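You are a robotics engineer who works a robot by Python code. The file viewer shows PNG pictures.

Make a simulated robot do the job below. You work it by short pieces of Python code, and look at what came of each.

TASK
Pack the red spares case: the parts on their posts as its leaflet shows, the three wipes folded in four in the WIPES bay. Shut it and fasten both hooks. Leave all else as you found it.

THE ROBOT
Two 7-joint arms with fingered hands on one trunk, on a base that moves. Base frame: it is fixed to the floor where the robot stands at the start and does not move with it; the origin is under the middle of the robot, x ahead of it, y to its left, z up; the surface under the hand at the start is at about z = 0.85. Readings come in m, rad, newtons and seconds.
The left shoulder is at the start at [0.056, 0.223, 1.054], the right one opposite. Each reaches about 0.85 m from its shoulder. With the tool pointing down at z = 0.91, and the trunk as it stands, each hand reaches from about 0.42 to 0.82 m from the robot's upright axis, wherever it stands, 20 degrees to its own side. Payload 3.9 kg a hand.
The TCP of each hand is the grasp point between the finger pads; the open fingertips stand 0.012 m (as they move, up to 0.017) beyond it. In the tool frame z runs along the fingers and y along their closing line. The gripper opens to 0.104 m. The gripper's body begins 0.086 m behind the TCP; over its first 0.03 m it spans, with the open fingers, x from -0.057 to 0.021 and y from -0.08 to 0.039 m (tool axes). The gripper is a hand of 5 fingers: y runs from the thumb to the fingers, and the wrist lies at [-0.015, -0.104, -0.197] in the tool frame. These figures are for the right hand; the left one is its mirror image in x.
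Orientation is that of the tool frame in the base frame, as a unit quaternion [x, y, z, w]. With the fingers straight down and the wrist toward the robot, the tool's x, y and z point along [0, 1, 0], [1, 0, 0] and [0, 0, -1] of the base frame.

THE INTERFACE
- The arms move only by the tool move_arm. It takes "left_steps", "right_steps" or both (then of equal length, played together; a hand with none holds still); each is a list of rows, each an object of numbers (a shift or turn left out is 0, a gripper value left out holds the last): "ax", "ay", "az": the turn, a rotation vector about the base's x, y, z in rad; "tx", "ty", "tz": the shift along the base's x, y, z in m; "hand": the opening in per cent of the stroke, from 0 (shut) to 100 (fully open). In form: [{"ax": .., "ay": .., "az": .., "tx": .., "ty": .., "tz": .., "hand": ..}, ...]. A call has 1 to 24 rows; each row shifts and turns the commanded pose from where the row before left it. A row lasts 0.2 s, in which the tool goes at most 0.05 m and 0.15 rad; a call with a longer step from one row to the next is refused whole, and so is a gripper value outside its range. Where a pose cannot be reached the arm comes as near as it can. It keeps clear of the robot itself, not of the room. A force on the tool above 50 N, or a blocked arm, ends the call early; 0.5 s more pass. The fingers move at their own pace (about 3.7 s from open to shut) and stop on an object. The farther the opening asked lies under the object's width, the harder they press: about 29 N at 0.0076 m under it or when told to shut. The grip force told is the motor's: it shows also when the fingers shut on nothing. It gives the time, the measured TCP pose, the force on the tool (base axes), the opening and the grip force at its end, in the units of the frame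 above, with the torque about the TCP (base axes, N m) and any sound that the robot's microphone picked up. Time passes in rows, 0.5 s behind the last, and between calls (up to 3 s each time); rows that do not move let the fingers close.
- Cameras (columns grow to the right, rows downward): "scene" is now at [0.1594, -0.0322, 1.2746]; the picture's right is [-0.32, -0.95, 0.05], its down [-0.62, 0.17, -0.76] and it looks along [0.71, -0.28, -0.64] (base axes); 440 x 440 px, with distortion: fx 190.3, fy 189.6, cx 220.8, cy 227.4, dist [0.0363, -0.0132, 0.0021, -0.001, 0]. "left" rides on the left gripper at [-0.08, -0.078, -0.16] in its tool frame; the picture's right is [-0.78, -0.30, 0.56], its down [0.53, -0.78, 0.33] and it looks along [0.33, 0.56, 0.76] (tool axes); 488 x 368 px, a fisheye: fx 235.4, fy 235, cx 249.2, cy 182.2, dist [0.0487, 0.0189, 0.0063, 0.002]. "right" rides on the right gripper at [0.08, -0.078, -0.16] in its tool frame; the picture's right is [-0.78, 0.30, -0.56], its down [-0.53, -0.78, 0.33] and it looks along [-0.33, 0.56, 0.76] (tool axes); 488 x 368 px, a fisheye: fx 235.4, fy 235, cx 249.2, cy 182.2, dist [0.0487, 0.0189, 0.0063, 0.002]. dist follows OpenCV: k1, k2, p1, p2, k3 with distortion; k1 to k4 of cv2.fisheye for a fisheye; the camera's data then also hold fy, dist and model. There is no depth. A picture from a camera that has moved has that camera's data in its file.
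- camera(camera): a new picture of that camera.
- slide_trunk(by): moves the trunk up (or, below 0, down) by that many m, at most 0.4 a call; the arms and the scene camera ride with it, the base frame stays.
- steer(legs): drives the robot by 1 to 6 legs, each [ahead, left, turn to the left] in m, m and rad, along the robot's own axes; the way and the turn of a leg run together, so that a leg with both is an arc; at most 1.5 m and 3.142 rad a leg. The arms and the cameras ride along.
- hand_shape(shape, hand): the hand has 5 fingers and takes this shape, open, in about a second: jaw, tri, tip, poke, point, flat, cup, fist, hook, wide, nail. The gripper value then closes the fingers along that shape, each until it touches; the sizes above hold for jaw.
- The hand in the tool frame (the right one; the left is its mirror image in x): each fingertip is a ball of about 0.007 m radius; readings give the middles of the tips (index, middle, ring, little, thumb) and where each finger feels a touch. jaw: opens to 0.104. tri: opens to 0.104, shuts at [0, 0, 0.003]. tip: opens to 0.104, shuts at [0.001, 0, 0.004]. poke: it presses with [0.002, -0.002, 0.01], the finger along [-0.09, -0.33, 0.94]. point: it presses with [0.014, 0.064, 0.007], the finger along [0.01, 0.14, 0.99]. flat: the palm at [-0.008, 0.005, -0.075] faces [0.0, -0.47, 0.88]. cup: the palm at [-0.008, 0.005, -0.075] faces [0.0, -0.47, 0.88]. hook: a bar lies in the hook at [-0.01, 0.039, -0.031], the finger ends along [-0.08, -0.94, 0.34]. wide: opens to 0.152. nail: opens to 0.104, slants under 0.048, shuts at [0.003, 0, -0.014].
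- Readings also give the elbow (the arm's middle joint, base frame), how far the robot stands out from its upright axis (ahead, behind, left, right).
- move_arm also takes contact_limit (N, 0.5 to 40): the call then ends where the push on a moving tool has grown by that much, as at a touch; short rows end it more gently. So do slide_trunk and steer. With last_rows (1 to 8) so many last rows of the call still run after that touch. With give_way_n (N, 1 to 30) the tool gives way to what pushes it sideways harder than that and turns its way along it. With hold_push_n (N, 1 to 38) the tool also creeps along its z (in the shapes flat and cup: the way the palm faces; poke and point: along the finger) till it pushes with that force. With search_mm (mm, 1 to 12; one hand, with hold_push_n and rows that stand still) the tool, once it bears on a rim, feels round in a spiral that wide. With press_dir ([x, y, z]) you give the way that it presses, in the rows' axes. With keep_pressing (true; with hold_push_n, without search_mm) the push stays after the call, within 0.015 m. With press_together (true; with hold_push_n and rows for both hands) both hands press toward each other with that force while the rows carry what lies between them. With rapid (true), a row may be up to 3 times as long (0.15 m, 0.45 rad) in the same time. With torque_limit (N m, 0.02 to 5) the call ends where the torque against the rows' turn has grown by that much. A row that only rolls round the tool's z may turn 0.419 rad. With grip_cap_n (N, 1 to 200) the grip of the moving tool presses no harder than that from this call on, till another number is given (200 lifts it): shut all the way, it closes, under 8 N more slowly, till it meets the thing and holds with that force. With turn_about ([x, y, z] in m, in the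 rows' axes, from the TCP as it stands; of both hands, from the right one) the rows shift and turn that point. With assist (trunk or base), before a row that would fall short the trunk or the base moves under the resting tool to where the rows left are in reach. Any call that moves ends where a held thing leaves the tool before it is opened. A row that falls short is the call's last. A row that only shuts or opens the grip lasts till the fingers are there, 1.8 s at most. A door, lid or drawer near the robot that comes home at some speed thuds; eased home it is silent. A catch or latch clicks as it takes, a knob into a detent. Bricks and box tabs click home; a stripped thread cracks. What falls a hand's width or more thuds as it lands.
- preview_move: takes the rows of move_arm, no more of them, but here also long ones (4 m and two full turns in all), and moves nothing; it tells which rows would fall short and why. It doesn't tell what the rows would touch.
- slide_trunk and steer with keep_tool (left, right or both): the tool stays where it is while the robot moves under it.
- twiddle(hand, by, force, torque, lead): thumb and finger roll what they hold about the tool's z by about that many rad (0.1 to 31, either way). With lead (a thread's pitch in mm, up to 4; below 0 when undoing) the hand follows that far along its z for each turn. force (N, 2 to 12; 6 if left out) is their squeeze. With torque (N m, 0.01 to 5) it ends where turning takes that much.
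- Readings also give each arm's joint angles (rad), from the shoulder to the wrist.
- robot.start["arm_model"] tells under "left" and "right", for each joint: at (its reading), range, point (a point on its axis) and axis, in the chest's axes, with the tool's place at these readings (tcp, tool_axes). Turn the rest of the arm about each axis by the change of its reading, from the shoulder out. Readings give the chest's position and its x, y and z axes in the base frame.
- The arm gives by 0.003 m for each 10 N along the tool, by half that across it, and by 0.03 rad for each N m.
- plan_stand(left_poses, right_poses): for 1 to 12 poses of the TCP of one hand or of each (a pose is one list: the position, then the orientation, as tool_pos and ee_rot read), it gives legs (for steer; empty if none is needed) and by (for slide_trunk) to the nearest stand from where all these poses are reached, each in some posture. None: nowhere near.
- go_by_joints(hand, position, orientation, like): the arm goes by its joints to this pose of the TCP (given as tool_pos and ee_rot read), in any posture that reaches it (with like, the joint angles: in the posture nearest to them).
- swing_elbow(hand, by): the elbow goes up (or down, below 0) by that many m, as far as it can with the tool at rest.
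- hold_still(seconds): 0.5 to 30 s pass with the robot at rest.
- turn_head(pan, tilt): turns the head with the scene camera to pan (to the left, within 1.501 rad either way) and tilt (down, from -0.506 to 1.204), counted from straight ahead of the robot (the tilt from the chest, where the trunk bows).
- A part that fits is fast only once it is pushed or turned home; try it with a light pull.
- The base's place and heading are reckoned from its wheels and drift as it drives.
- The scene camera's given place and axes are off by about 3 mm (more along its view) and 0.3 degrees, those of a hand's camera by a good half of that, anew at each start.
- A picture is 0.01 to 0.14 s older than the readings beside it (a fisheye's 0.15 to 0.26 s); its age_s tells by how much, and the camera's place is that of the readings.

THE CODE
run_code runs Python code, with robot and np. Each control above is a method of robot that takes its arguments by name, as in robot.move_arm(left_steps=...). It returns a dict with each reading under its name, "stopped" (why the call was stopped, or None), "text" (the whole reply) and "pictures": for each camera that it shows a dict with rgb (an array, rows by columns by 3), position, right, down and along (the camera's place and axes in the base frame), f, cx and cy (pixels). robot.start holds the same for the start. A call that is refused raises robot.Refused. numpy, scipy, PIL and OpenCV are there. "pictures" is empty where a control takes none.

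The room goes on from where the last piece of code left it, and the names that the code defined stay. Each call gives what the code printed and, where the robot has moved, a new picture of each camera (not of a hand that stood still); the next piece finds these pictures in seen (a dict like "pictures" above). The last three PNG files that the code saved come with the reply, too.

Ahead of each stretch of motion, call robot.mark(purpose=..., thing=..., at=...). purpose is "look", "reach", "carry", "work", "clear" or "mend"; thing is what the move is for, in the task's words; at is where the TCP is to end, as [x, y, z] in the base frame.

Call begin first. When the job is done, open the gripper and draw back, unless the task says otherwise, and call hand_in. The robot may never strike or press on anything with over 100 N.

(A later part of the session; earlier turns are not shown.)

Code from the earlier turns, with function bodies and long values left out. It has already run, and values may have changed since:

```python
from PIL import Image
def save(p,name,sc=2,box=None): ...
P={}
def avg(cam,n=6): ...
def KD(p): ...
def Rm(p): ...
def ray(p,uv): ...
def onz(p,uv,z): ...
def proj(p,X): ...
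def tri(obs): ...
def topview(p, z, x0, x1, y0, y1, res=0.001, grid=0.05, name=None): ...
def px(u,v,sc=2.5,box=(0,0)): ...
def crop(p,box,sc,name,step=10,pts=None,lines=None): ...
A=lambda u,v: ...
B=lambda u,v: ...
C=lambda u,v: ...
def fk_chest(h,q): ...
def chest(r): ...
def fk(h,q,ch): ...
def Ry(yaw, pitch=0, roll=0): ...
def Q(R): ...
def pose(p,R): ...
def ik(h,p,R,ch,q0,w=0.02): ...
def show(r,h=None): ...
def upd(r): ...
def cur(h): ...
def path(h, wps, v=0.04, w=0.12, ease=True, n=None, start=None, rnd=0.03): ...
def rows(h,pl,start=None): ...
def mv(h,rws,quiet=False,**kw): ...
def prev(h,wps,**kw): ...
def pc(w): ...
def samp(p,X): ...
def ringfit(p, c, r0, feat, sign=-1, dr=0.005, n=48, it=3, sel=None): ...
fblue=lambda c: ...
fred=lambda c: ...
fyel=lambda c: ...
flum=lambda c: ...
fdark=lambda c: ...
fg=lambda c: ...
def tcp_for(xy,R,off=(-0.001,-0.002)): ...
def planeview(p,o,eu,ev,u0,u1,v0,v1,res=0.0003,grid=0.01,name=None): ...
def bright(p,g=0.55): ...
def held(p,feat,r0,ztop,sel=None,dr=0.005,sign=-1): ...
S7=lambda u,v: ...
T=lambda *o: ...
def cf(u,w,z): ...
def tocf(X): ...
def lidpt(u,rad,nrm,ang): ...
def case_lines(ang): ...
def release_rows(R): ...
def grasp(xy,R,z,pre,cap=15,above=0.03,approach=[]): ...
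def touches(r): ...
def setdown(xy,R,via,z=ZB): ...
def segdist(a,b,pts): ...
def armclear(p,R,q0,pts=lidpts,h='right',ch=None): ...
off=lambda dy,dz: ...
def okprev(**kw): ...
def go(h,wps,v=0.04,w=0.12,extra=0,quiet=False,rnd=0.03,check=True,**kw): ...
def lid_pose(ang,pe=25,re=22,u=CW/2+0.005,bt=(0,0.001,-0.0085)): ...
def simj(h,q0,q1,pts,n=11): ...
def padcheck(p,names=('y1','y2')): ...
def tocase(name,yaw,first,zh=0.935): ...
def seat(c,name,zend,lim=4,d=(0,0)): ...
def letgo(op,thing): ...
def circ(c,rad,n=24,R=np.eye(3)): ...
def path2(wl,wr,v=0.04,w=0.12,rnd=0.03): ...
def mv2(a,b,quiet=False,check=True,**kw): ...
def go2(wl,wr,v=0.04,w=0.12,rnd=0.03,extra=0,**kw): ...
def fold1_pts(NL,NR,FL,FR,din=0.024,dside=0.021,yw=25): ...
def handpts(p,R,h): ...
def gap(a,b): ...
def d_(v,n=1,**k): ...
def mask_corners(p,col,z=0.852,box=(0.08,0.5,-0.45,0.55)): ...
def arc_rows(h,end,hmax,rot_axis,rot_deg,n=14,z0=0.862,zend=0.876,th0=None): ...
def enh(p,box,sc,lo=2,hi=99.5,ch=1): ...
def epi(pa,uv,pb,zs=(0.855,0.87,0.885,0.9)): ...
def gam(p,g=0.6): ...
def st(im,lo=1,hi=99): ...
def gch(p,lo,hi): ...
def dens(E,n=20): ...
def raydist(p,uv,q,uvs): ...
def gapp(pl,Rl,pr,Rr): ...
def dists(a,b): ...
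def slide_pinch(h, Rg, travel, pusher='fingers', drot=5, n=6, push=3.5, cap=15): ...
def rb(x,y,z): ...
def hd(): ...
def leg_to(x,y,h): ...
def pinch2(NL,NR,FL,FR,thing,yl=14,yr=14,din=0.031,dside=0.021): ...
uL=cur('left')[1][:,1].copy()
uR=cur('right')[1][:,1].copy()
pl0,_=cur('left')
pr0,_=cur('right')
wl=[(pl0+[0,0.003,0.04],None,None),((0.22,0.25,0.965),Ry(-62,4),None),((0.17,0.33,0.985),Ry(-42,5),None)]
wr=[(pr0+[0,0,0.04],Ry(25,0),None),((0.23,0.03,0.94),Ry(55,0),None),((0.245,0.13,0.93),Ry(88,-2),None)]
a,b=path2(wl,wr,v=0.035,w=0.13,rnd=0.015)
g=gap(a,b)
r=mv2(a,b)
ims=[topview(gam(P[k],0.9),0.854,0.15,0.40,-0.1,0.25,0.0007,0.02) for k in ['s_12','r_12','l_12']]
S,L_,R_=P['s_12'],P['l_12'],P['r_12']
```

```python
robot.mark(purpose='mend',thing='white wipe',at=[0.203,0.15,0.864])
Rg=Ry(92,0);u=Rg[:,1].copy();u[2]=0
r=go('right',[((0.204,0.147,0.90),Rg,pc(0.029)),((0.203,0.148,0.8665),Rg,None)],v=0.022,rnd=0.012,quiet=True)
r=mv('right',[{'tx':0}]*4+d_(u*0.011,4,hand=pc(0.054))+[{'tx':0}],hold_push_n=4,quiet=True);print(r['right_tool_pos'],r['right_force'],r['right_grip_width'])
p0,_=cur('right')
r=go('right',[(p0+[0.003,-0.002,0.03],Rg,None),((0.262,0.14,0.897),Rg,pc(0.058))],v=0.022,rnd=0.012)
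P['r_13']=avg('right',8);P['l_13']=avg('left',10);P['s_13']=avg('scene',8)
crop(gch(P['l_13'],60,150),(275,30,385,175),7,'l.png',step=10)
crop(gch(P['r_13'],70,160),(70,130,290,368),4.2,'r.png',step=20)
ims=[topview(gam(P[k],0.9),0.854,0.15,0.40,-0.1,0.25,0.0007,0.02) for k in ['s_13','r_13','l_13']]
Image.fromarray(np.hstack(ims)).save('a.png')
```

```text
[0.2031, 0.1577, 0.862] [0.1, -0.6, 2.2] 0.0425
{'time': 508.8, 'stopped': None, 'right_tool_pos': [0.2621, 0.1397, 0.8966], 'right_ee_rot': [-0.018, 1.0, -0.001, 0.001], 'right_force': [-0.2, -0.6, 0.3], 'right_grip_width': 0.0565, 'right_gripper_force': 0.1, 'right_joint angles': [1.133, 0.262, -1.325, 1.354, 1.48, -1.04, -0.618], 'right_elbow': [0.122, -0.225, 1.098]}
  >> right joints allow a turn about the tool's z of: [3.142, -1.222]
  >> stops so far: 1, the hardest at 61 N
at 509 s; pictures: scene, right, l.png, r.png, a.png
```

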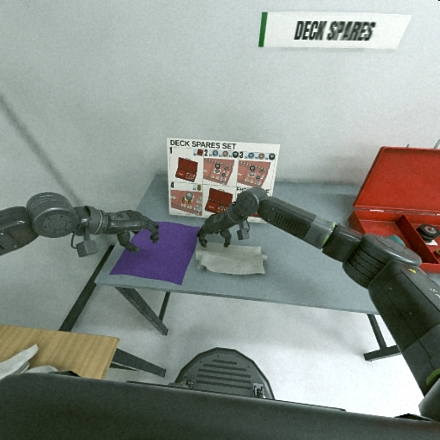

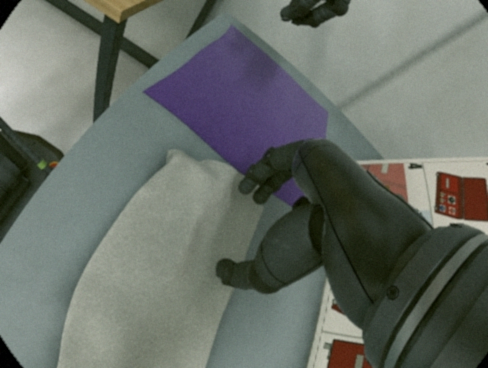

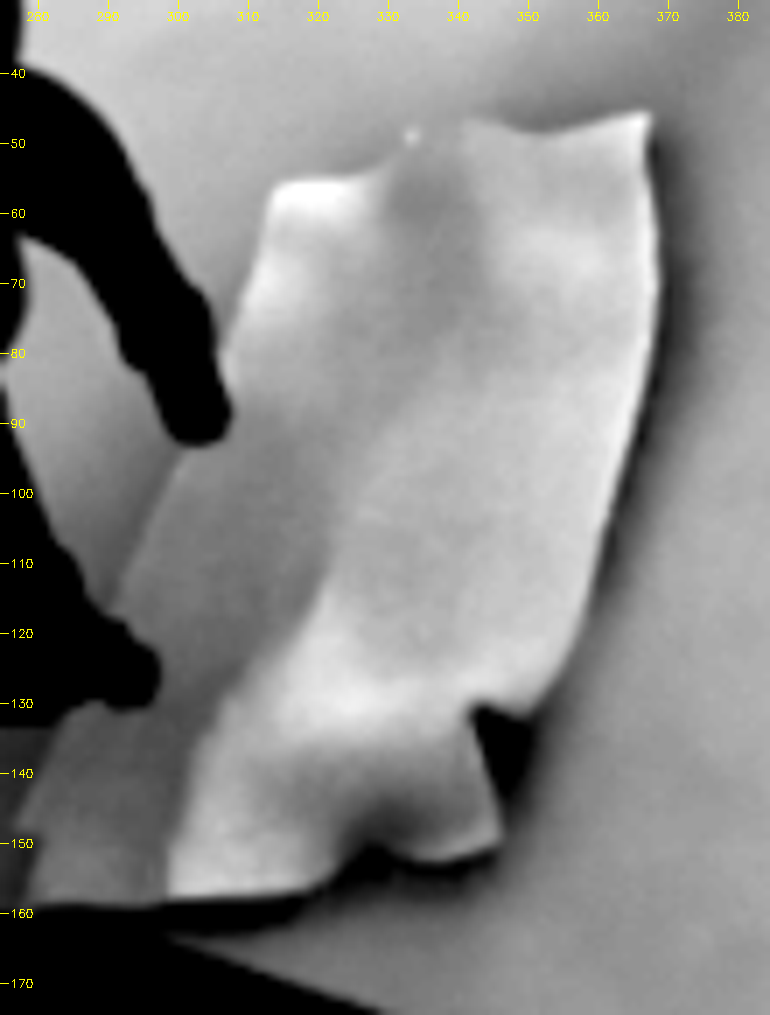

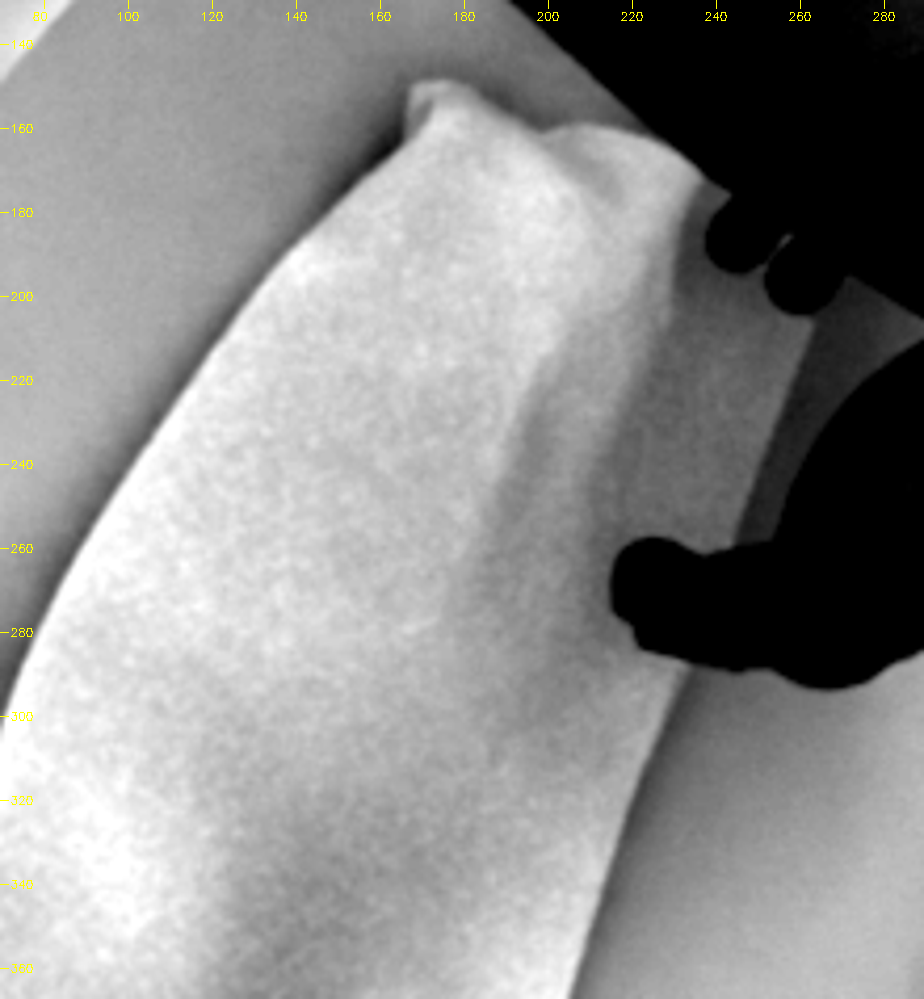

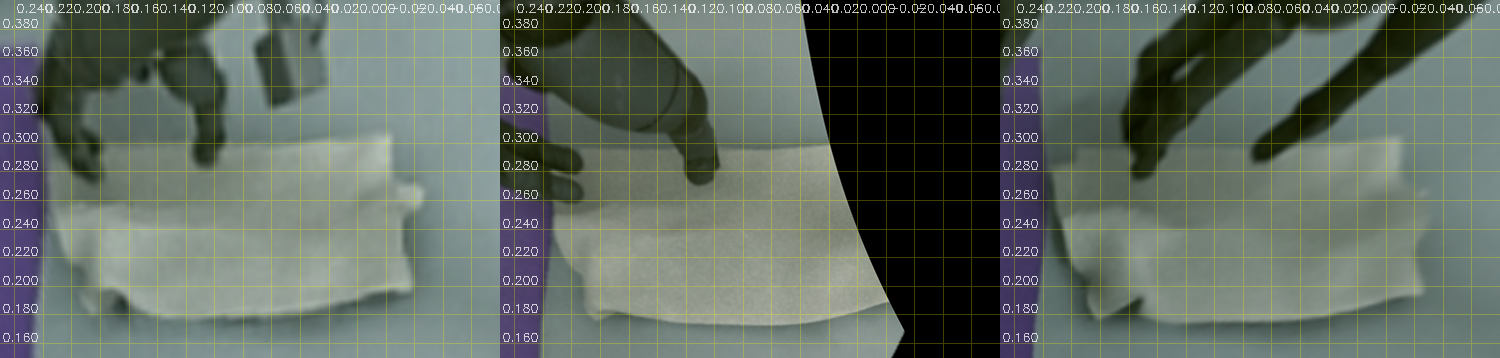

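```python
robot.mark(purpose='reach',thing='white wipe',at=[0.25,0.0,0.925])
wr=[((0.24,0.06,0.95),Ry(75,2),pc(0.034)),((0.17,-0.19,0.985),Ry(42,5),None)]
wl=[((0.22,0.24,0.97),Ry(-60,2),None),((0.25,0.005,0.925),Ry(-87,-1),None)]
a,b=path2(wl,wr,v=0.04,w=0.13,rnd=0.02);g=gap(a,b);print(g);assert g.min()>0.01
r=mv2(a,b)
P['r_14']=avg('right',12);P['l_14']=avg('left',12);P['s_14']=avg('scene',8)
crop(gch(P['l_14'],60,160),(215,140,400,368),4.4,'l.png',step=20)
crop(gch(P['r_14'],70,170),(90,10,240,170),6.4,'r.png',step=20)
ims=[topview(gam(P[k],0.9),0.854,0.15,0.40,-0.1,0.25,0.0007,0.02) for k in ['s_14','r_14','l_14']]
Image.fromarray(np.hstack(ims)).save('a.png')
```

```text
[0.128 0.113 0.1   0.098 0.098 0.101 0.105 0.112 0.12  0.127 0.131]
{'time': 512.3, 'stopped': None, 'left_tool_pos': [0.2499, 0.0029, 0.9253], 'left_ee_rot': [1.0, 0.025, 0.004, -0.008], 'left_force': [0.0, 0.4, -0.2], 'left_grip_width': 0.0367, 'left_gripper_force': 0.0, 'left_joint angles': [1.15, 0.286, -1.292, 1.477, 1.436, -1.105, -0.52], 'left_elbow': [0.094, 0.361, 1.104], 'right_tool_pos': [0.17, -0.1901, 0.9848], 'right_ee_rot': [0.408, 0.912, 0.044, 0.017], 'right_force': [0.1, -1.0, 0.3], 'right_grip_width': 0.0346, 'right_gripper_force': 0.1, 'right_joint angles': [0.911, 1.508, -1.117, 2.323, 1.257, -0.712, 0.209], 'right_elbow': [-0.121, -0.497, 1.215]}
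  >> left joints allow a turn about the tool's z of: [1.745, -3.491]
  >> right joints allow a turn about the tool's z of: [0.698, -3.491]
  >> stops so far: 1, the hardest at 61 N
at 512 s; pictures: scene, right, left, l.png, r.png, a.png
```

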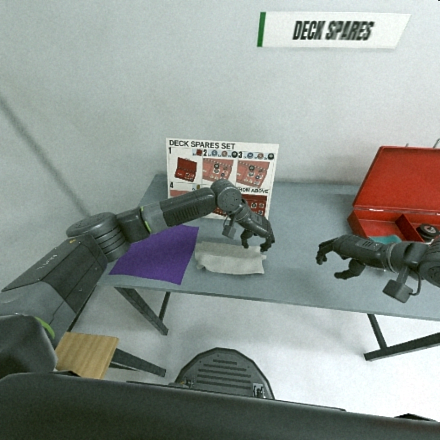

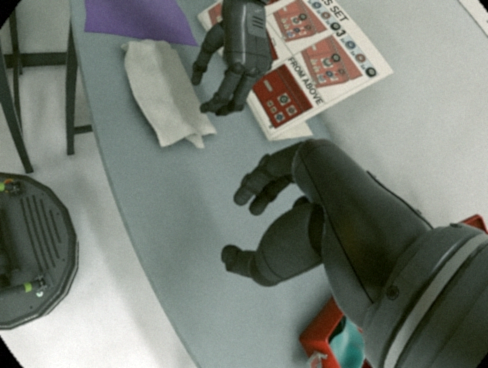

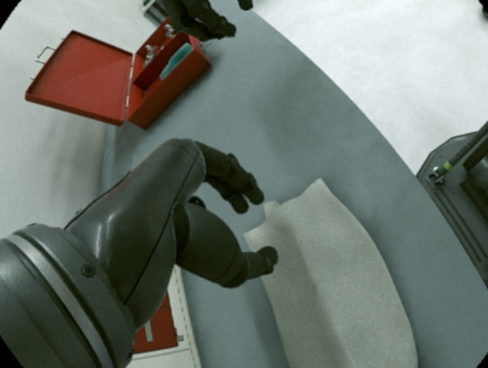

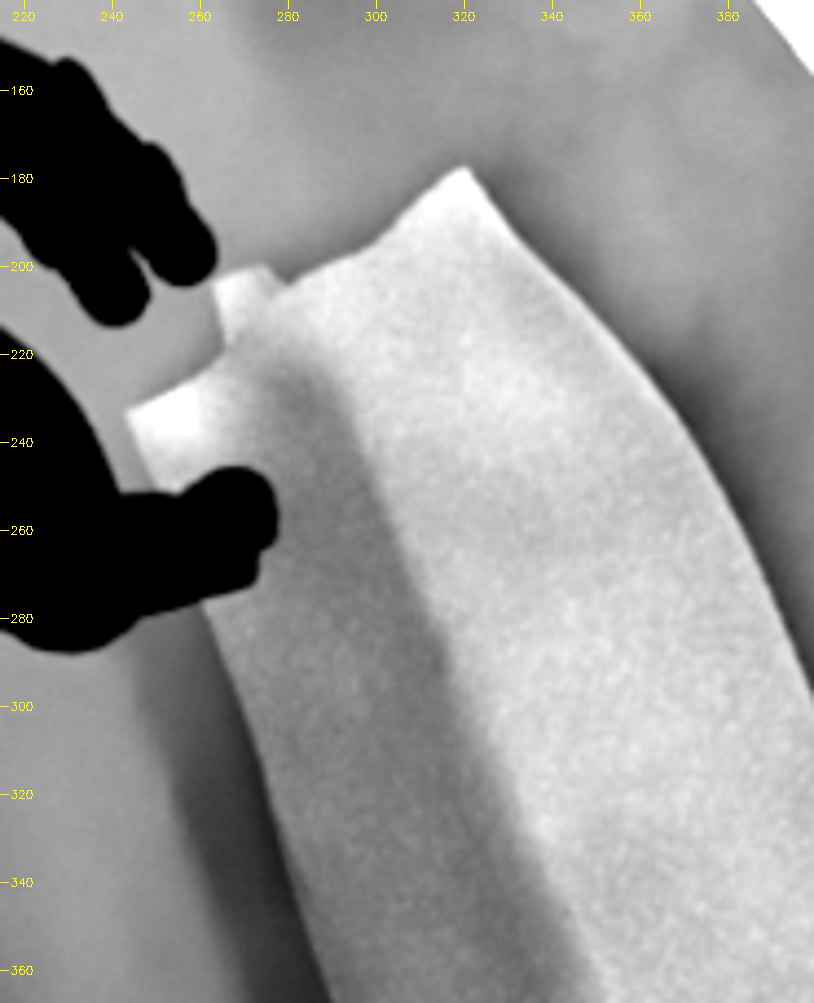

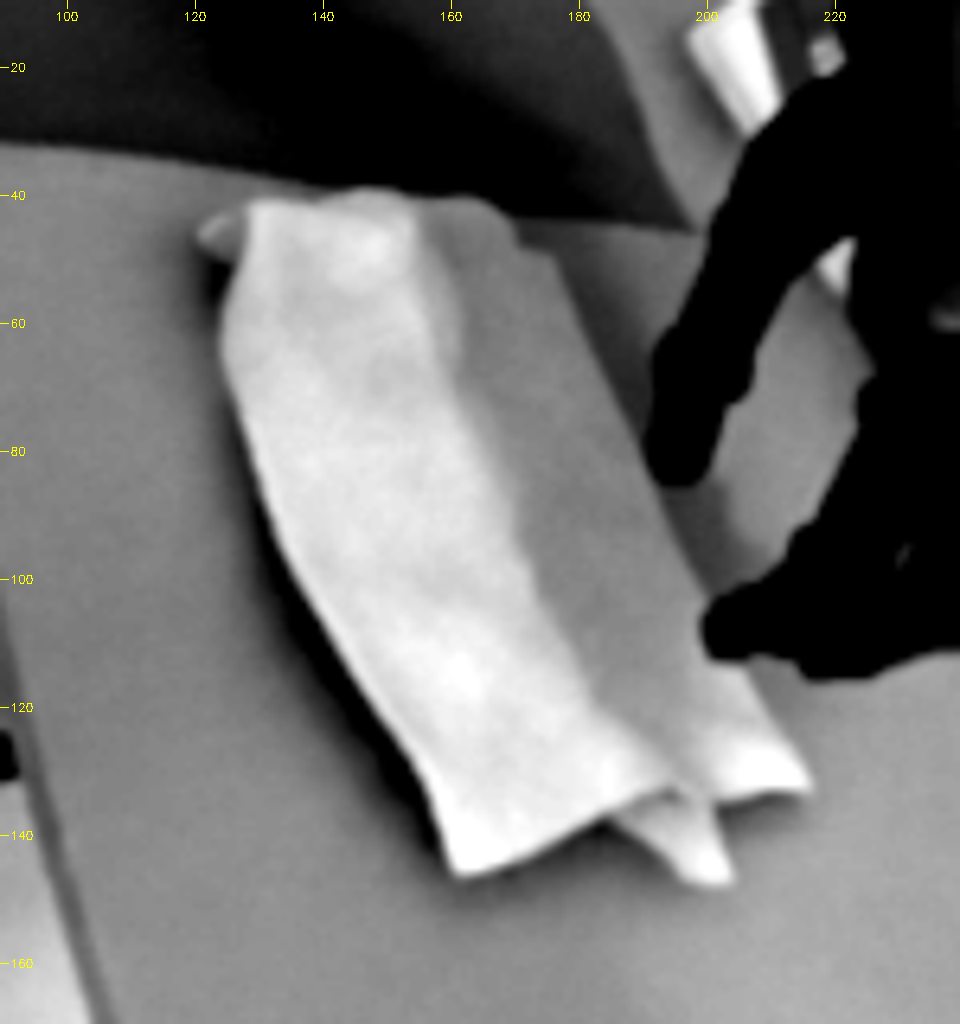

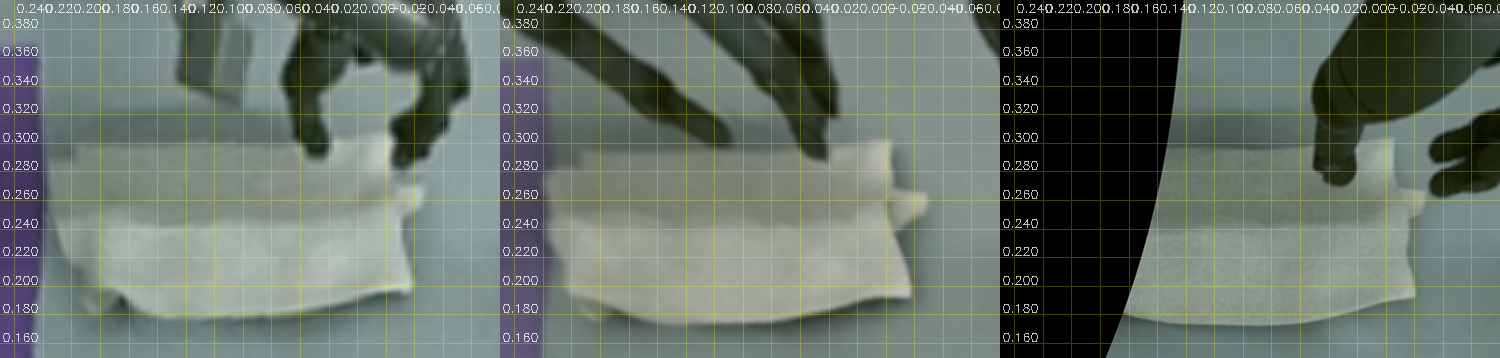

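```python
print(onz(P['l_14'],np.array([(263,204),(274,200),(281,204),(266,218),(243,233),(320,177)]),0.854).round(4))
print(tri([(P['l_14'],(263,204)),(P['r_14'],(204,147.5))]),tri([(P['l_14'],(274,200)),(P['r_14'],(197,147))]))
robot.mark(purpose='mend',thing='white wipe',at=[0.281,-0.016,0.869])
Rg=Ry(-87,-15)
r=go('left',[((0.249,-0.016,0.895),Rg,None),((0.249,-0.0165,0.872),Rg,None)],v=0.02,rnd=0.012,quiet=True)
r=mv('left',[{'tx':0}]*4+d_([0.033,0.001,0],5)+[{'tx':0}],hold_push_n=3,quiet=True);print(r['left_tool_pos'],r['left_force'])
p0,_=cur('left')
r=go('left',[(p0+[0,0,0.02],Rg,None),((0.258,-0.012,0.905),Ry(-87,-2),None)],v=0.02,rnd=0.01)
P['r_15']=avg('right',10);P['l_15']=avg('left',10);P['s_15']=avg('scene',8)
crop(gch(P['l_15'],60,160),(215,140,400,368),4.4,'l.png',step=20)
crop(gch(P['r_15'],70,170),(90,10,240,170),6.4,'r.png',step=20)
ims=[topview(gam(P[k],0.9),0.854,0.15,0.40,-0.1,0.25,0.0007,0.02) for k in ['s_15','r_15','l_15']]
Image.fromarray(np.hstack(ims)).save('a.png')
```

```text
[[ 0.2664 -0.0473  0.854 ]
 [ 0.2516 -0.0446  0.854 ]
 [ 0.2453 -0.0357  0.854 ]
 [ 0.2686 -0.0294  0.854 ]
 [ 0.304  -0.0262  0.854 ]
 [ 0.1921 -0.0406  0.854 ]]
(array([ 0.2668, -0.0481,  0.8518]), [array([ 0.5, -0. ]), array([ 0.4, -0.1])]) (array([ 0.2527, -0.0458,  0.8522]), [array([-0.4,  0. ]), array([-0.3,  0. ])])
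[0.2813, -0.0133, 0.8687] [-0.8, 0.0, 4.6]
{'time': 518.6, 'stopped': None, 'left_tool_pos': [0.2582, -0.0113, 0.9035], 'left_ee_rot': [0.999, 0.025, 0.0, -0.019], 'left_force': [0.0, 0.3, -0.2], 'left_grip_width': 0.0374, 'left_gripper_force': 0.0, 'left_joint angles': [1.131, 0.218, -1.307, 1.372, 1.415, -1.096, -0.555], 'left_elbow': [0.096, 0.338, 1.097]}
  >> left joints allow a turn about the tool's z of: [1.222, -2.967]
  >> stops so far: 1, the hardest at 61 N
at 519 s; pictures: scene, left, l.png, r.png, a.png
```

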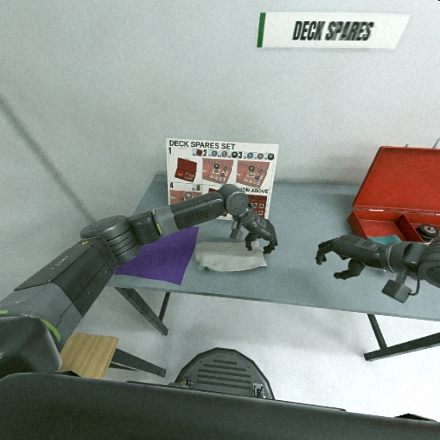

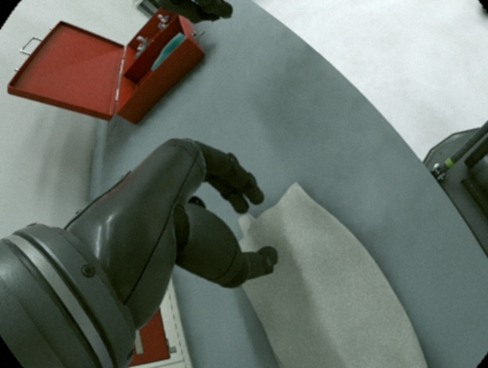

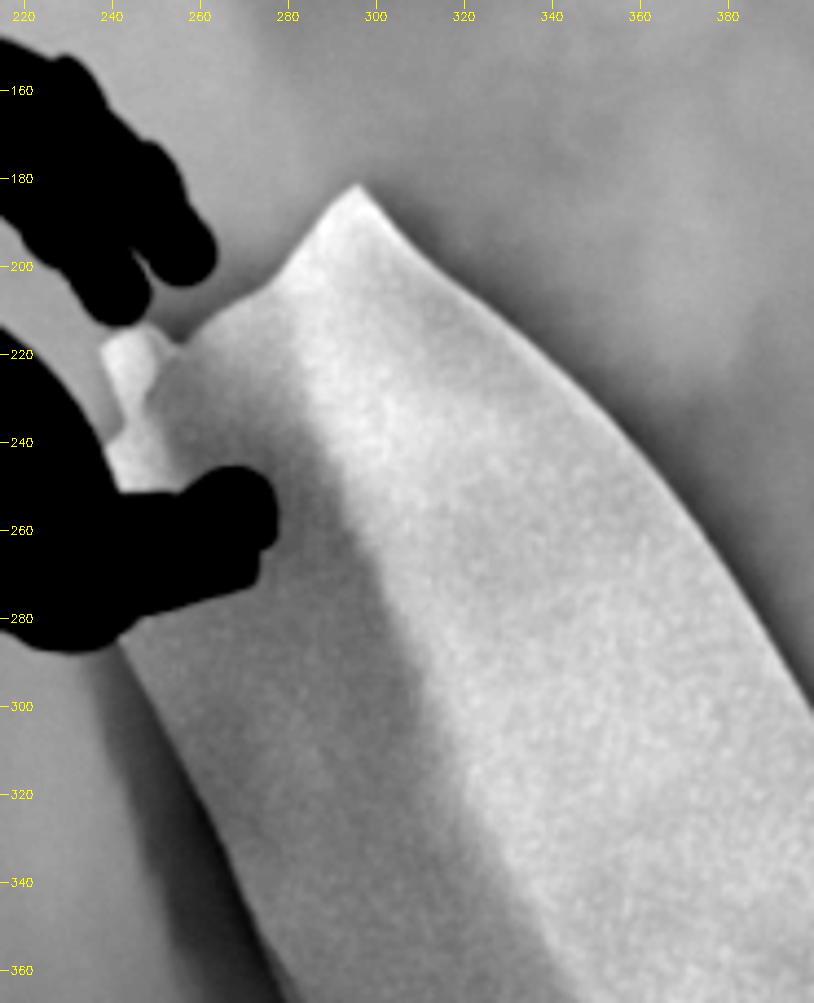

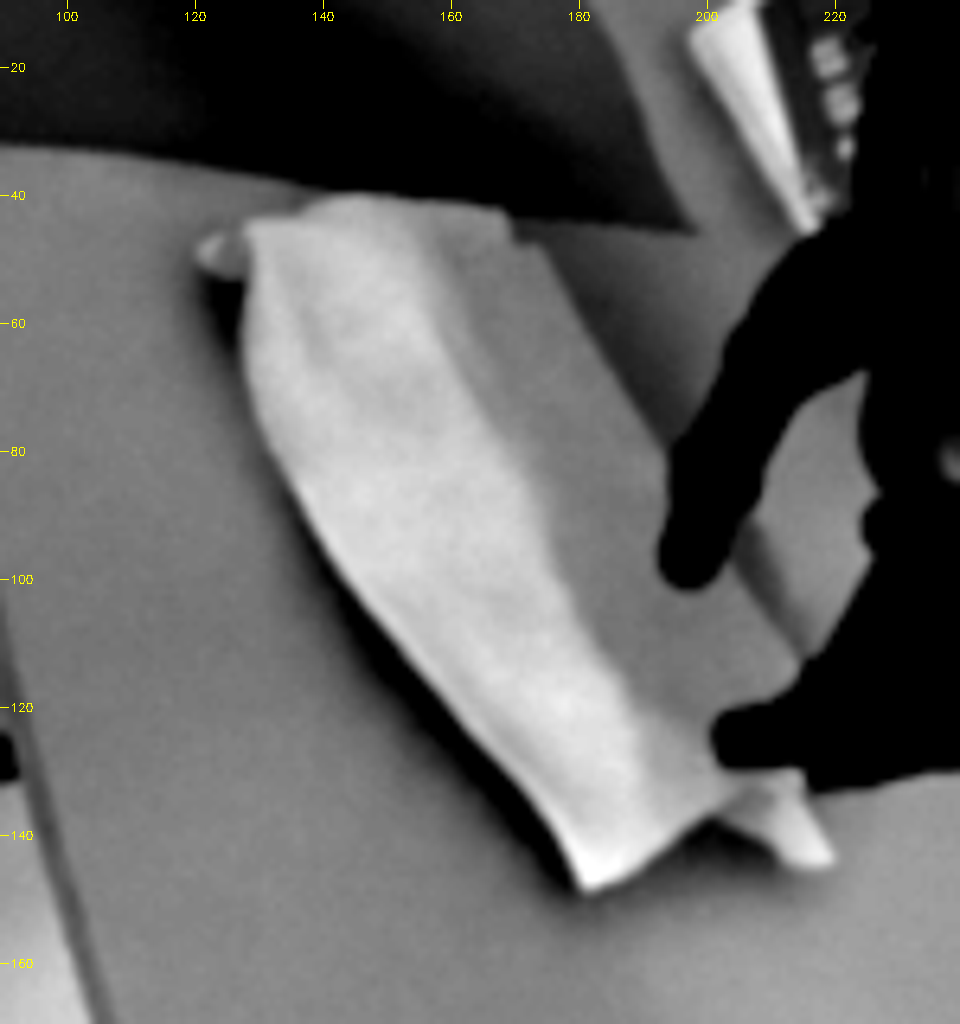

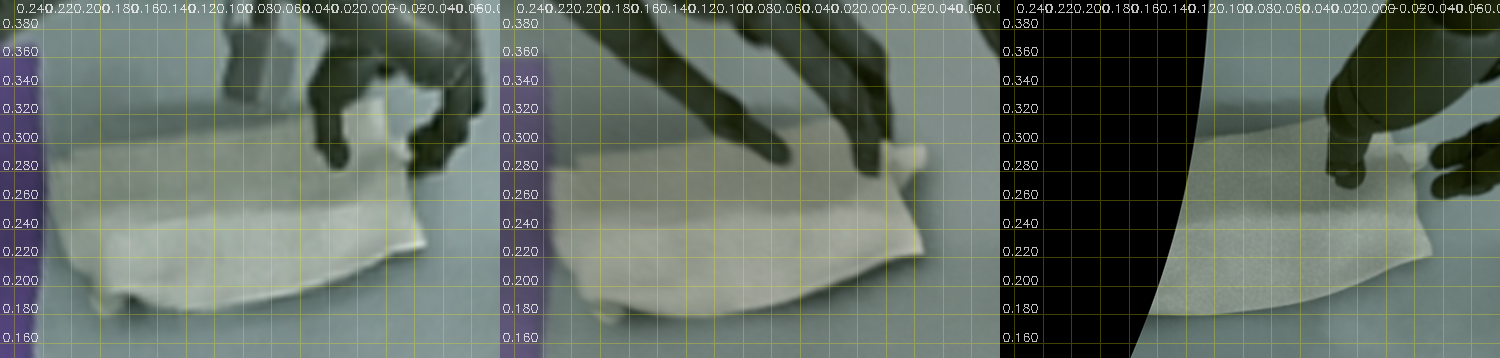

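```python
P['r_15']=avg('right',20);P['l_15']=avg('left',16)
crop(gch(P['r_15'],50,170),(172,115,228,155),18,'r.png',step=5)
crop(gch(P['l_15'],60,160),(230,172,310,255),12,'l.png',step=10)
Le=np.array([(296,181),(286,190),(277,203),(266,210),(256,218),(249,229)],float)
Rd=dens(np.array([(181,148.5),(190,144),(200,137.5),(205,134),(210,131.5),(214,131)],float))
for uv in Le:
    e=raydist(P['l_15'],uv,P['r_15'],Rd);i=e.argmin();print(uv,Rd[i].round(1),tri([(P['l_15'],uv),(P['r_15'],Rd[i])])[0].round(4),e[i].round(4))
```

```text
[296. 181.] [181.5 148.3] [ 0.2198 -0.0491  0.8609] 0.0002
[286. 190.] [188.1 144.9] [ 0.2325 -0.0455  0.8618] 0.0001
[277. 203.] [194.2 141.3] [ 0.2473 -0.039   0.8594] 0.0
[266. 210.] [201.1 136.8] [ 0.2588 -0.0355  0.8652] 0.0001
[256. 218.] [207.1 132.9] [ 0.2704 -0.0315  0.8687] 0.0001
[249. 229.] [211.5 131.3] [ 0.2842 -0.0263  0.8641] 0.0001
at 519 s; pictures: r.png, l.png
```

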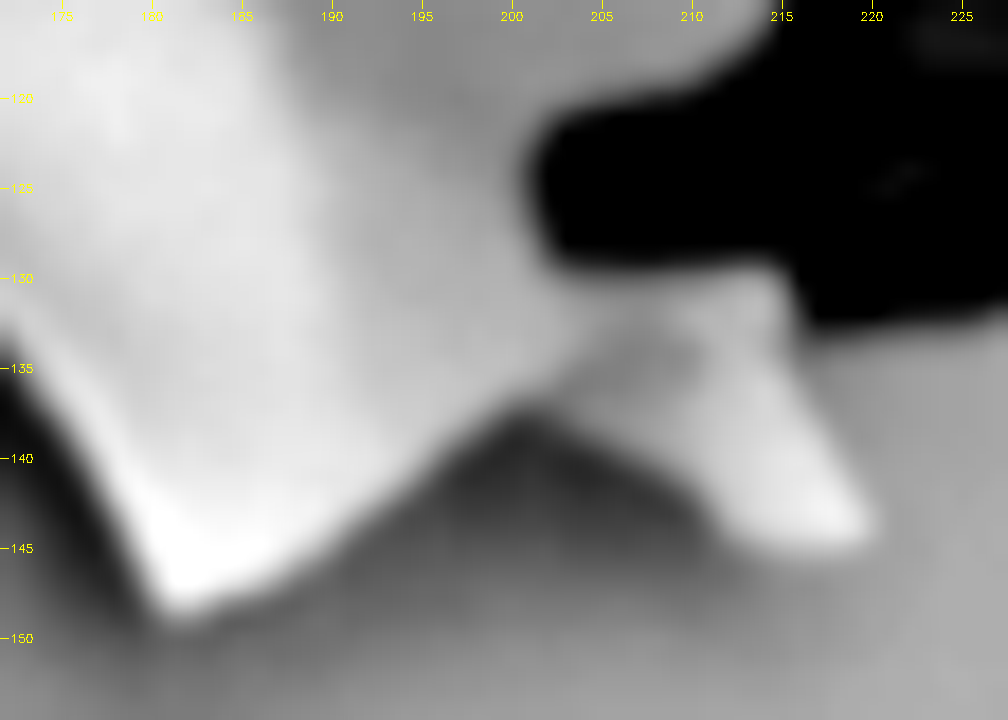

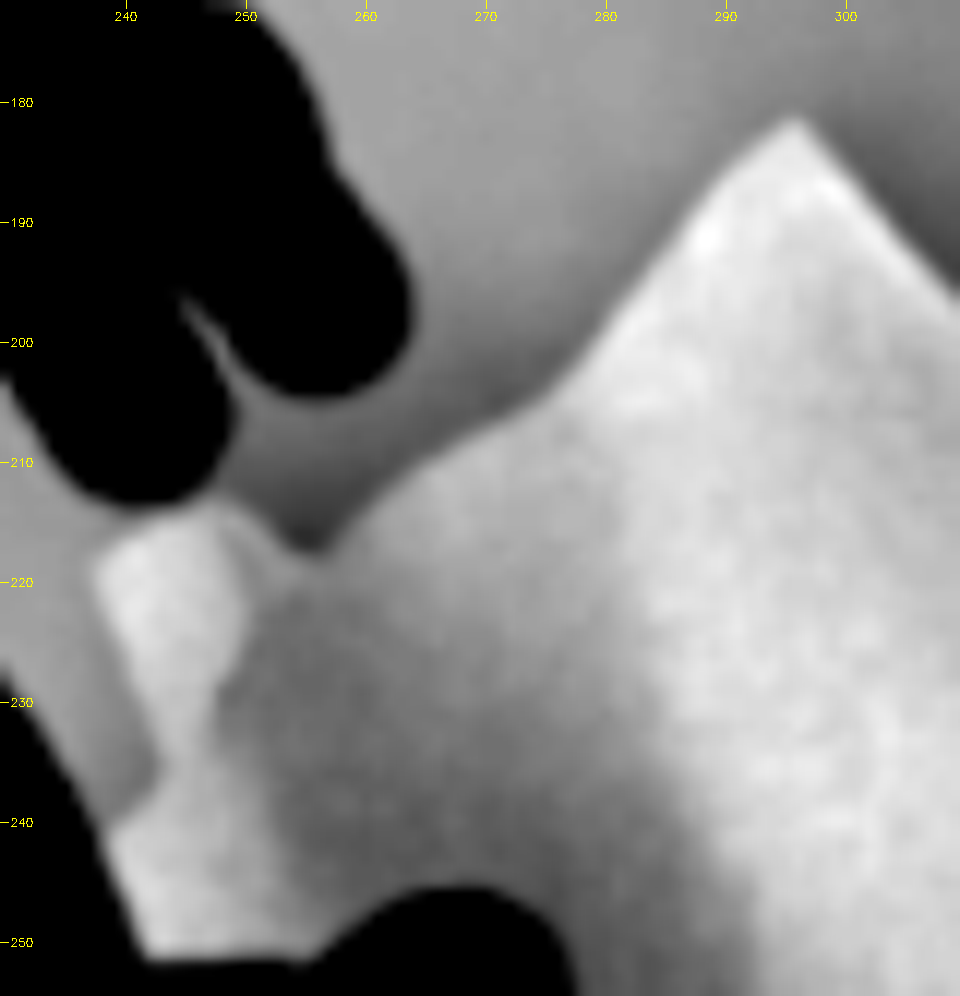

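```python
ims=[topview(gam(P[k],0.7),0.851,0.05,0.45,0.18,0.54,0.0007,0.05) for k in ['s_15','r_12','l_12']]
Image.fromarray(np.hstack(ims)).save('a.png')
print(onz(P['l_12'],np.array([(381,187.5),(243,157),(186,276)]),0.851).round(4))
print(onz(P['r_12'],np.array([(147,112),(224,31),(319.5,111)]),0.851).round(4))
print(onz(P['l_2'],np.array([(435,174),(280,137.5),(346,367)]),0.851).round(4))
print(onz(P['r_2'],np.array([(97,90.5),(201.5,15),(304.5,101.5)]),0.851).round(4))
```

```text
[[0.1137 0.226  0.851 ]
 [0.3652 0.2222 0.851 ]
 [0.3674 0.4663 0.851 ]]
[[0.1152 0.2254 0.851 ]
 [0.1176 0.4736 0.851 ]
 [0.3676 0.4682 0.851 ]]
[[0.1124 0.2251 0.851 ]
 [0.366  0.2211 0.851 ]
 [0.114  0.4716 0.851 ]]
[[0.1147 0.2248 0.851 ]
 [0.1177 0.4748 0.851 ]
 [0.3682 0.4689 0.851 ]]
at 519 s; pictures: a.png
```

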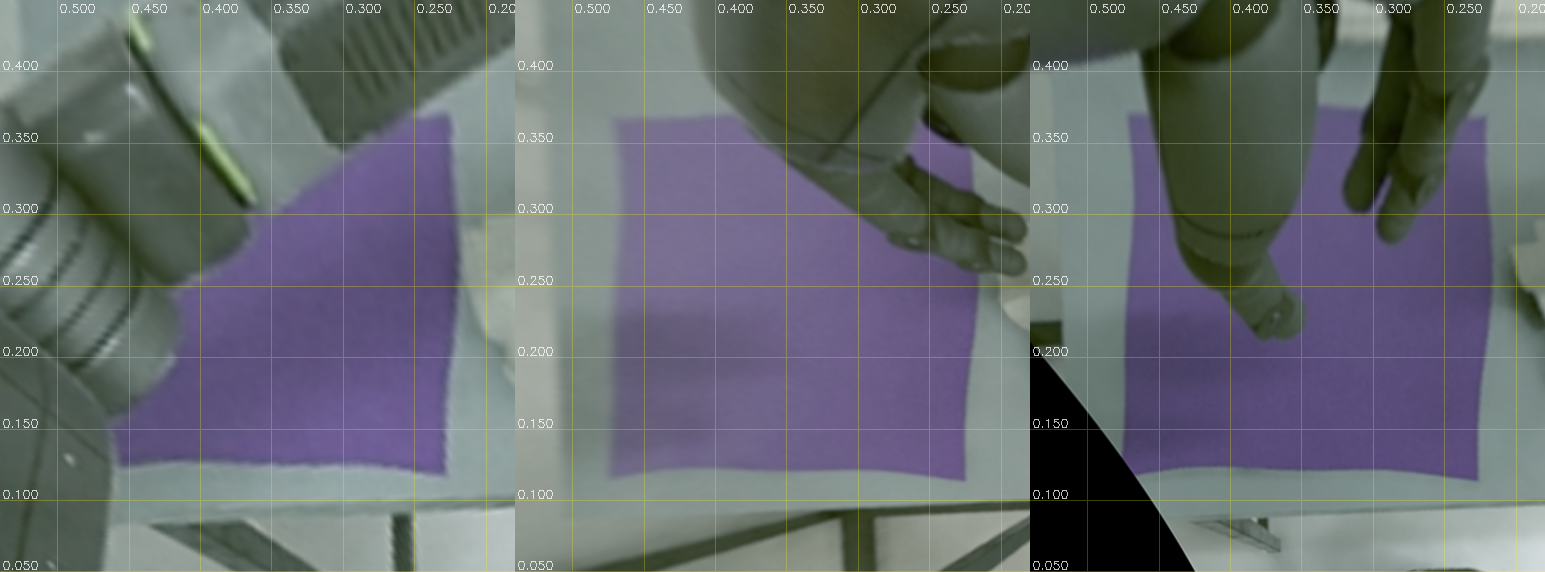

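```python
RL,RR=Ry(-14.5,0.0),Ry(13.5,0.4);pL=np.array([0.2445,0.445]);pR=np.array([0.2425,0.241])
robot.mark(purpose='reach',thing='purple wipe',at=[pR[0],pR[1],0.863])
wl=[((0.25,0.08,0.95),Ry(-75,0),pc(0.044)),((0.245,0.41,0.945),Ry(-22,0),None),(np.r_[pL,0.895],RL,None)]
wr=[((0.19,-0.11,0.975),Ry(38,3),pc(0.044)),((0.238,0.195,0.945),Ry(19,1),None),(np.r_[pR,0.895],RR,None)]
a,b=path2(wl,wr,v=0.045,w=0.13,rnd=0.025);g=gap(a,b);print(g);assert g.min()>0.01
r=mv2(a,b);print(r['left_fingertips'],r['right_fingertips'])
P['r_16']=avg('right',4);P['l_16']=avg('left',4)
ims=[topview(gam(P[k],0.7),0.851,0.05,0.45,0.18,0.54,0.0007,0.05) for k in ['r_16','l_16']]
Image.fromarray(np.hstack(ims)).save('a.png')
```

```text
[0.117 0.108 0.102 0.104 0.108 0.113 0.104 0.088 0.073 0.058 0.045 0.033 0.027]
{'time': 522.4, 'stopped': None, 'left_tool_pos': [0.2456, 0.4465, 0.8948], 'left_ee_rot': [0.79, 0.613, -0.001, 0.0], 'left_force': [0.3, 0.4, -0.1], 'left_grip_width': 0.0439, 'left_gripper_force': 0.0, 'left_joint angles': [0.806, 1.299, -1.094, 1.787, 1.168, -0.714, 0.25], 'left_elbow': [-0.129, 0.586, 1.166], 'right_tool_pos': [0.2421, 0.2421, 0.8953], 'right_ee_rot': [0.618, 0.786, 0.0, 0.002], 'right_force': [0.1, -0.7, 0.2], 'right_grip_width': 0.0428, 'right_gripper_force': 0.0, 'right_joint angles': [1.107, -0.119, -1.482, 1.395, 0.456, -1.445, 1.316], 'right_elbow': [0.1119, -0.101, 1.088]}
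  >> left joints allow a turn about the tool's z of: [2.967, -2.793]
  >> right joints allow a turn about the tool's z of: [0.698, -2.094]
  >> stops so far: 1, the hardest at 61 N
[[-0.0094, 0.0289, 0.0035], [0.0082, 0.0295, 0.0044], [0.0246, -0.0067, -0.0562], [0.0358, -0.0077, -0.0627], [-0.0002, -0.029, 0.0027]] [[0.0081, 0.0292, 0.004], [-0.0085, 0.0289, 0.0045], [-0.0247, -0.0068, -0.0555], [-0.0362, -0.0074, -0.0621], [0.0006, -0.0295, 0.0025]]
at 522 s; pictures: scene, right, left, a.png
```

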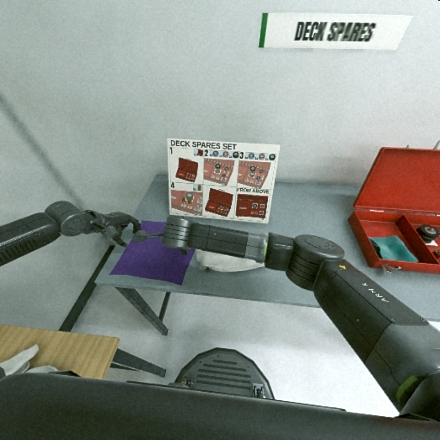

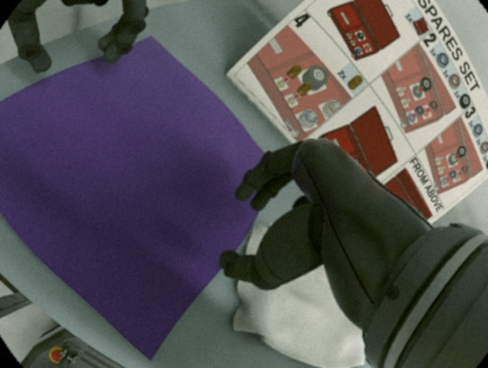

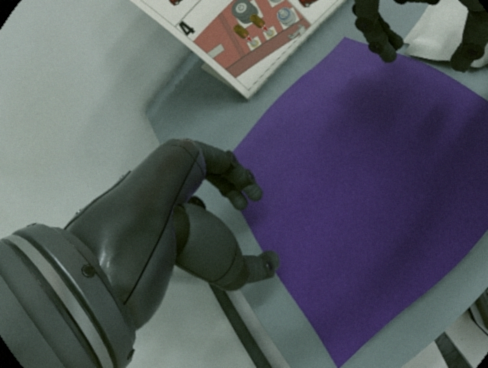

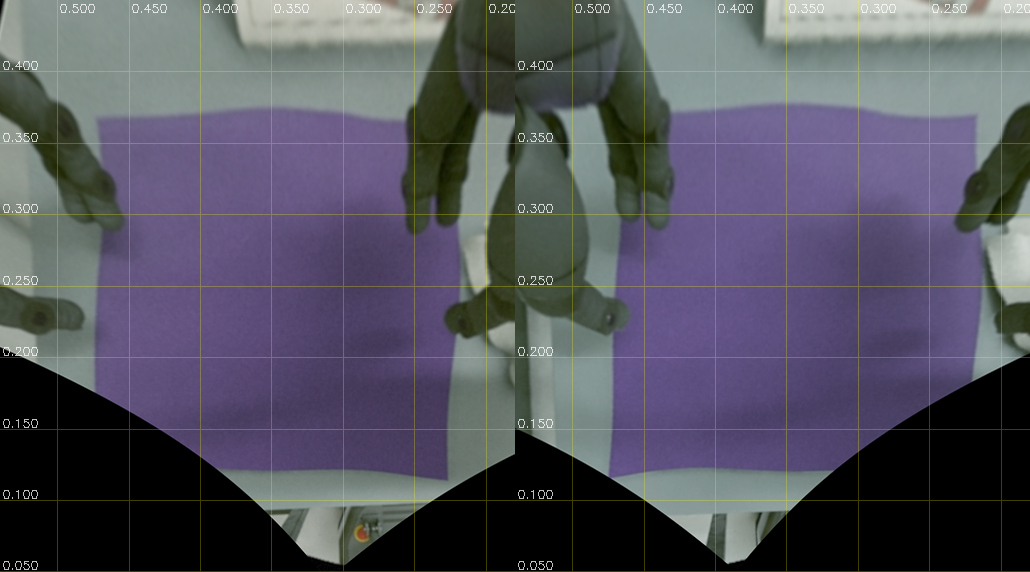

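```python
RL,RR=Ry(-14.5,0.4),Ry(13.5,0.7)
a,b=path2([(np.r_[pL,0.8645],RL,None)],[(np.r_[pR,0.8645],RR,None)],v=0.014)
r=mv2(a,b,quiet=True)
a=[{'tx':0}]*3+d_([0,-0.001,0],1)+d_([0,-0.0065,0],7,hand=0)+[{'hand':0}]*2
b=[{'tx':0}]*3+d_([0,0.001,0],1)+d_([0,0.0065,0],7,hand=0)+[{'hand':0}]*2
r=mv2(a,b,check=False,hold_push_n=6,grip_cap_n=10);print(r['left_fingertips'],r['right_fingertips'])
P['r_17']=avg('right',4);P['l_17']=avg('left',4)
save(gam(P['r_17'],0.6),'r.png',2);save(gam(P['l_17'],0.6),'l.png',2)
ims=[topview(gam(P[k],0.6),0.851,0.05,0.45,0.18,0.54,0.0007,0.05) for k in ['r_17','l_17']]
Image.fromarray(np.hstack(ims)).save('a.png')
```

```text
{'time': 528.8, 'stopped': None, 'left_tool_pos': [0.2444, 0.4375, 0.8625], 'left_ee_rot': [0.79, 0.613, 0.003, 0.004], 'left_force': [-0.5, 1.0, 6.0], 'left_grip_width': 0.0, 'left_gripper_force': 9.6, 'left_joint angles': [0.782, 1.26, -1.154, 1.759, 1.075, -0.637, 0.312], 'left_elbow': [-0.123, 0.582, 1.154], 'right_tool_pos': [0.2427, 0.2475, 0.8634], 'right_ee_rot': [0.618, 0.786, 0.006, 0.002], 'right_force': [0.4, -1.7, 5.9], 'right_grip_width': 0.0, 'right_gripper_force': 10.4, 'right_joint angles': [1.052, -0.136, -1.51, 1.323, 0.4, -1.372, 1.326], 'right_elbow': [0.103, -0.095, 1.072]}
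  >> left joints allow a turn about the tool's z of: [2.967, -2.793]
  >> right joints allow a turn about the tool's z of: [0.524, -1.92]
  >> stops so far: 1, the hardest at 61 N
[[-0.0085, 0.0006, 0.0029], [0.0079, 0.0008, 0.0031], [0.0251, -0.0042, -0.0654], [0.0374, -0.006, -0.0705], [0.0005, -0.0048, 0.0025]] [[0.0096, 0.0013, 0.0043], [-0.0084, 0.002, 0.0042], [-0.0246, -0.0036, -0.066], [-0.0375, -0.0053, -0.0706], [0.0, -0.0132, 0.0042]]
at 529 s; pictures: scene, right, left, r.png, l.png, a.png
```

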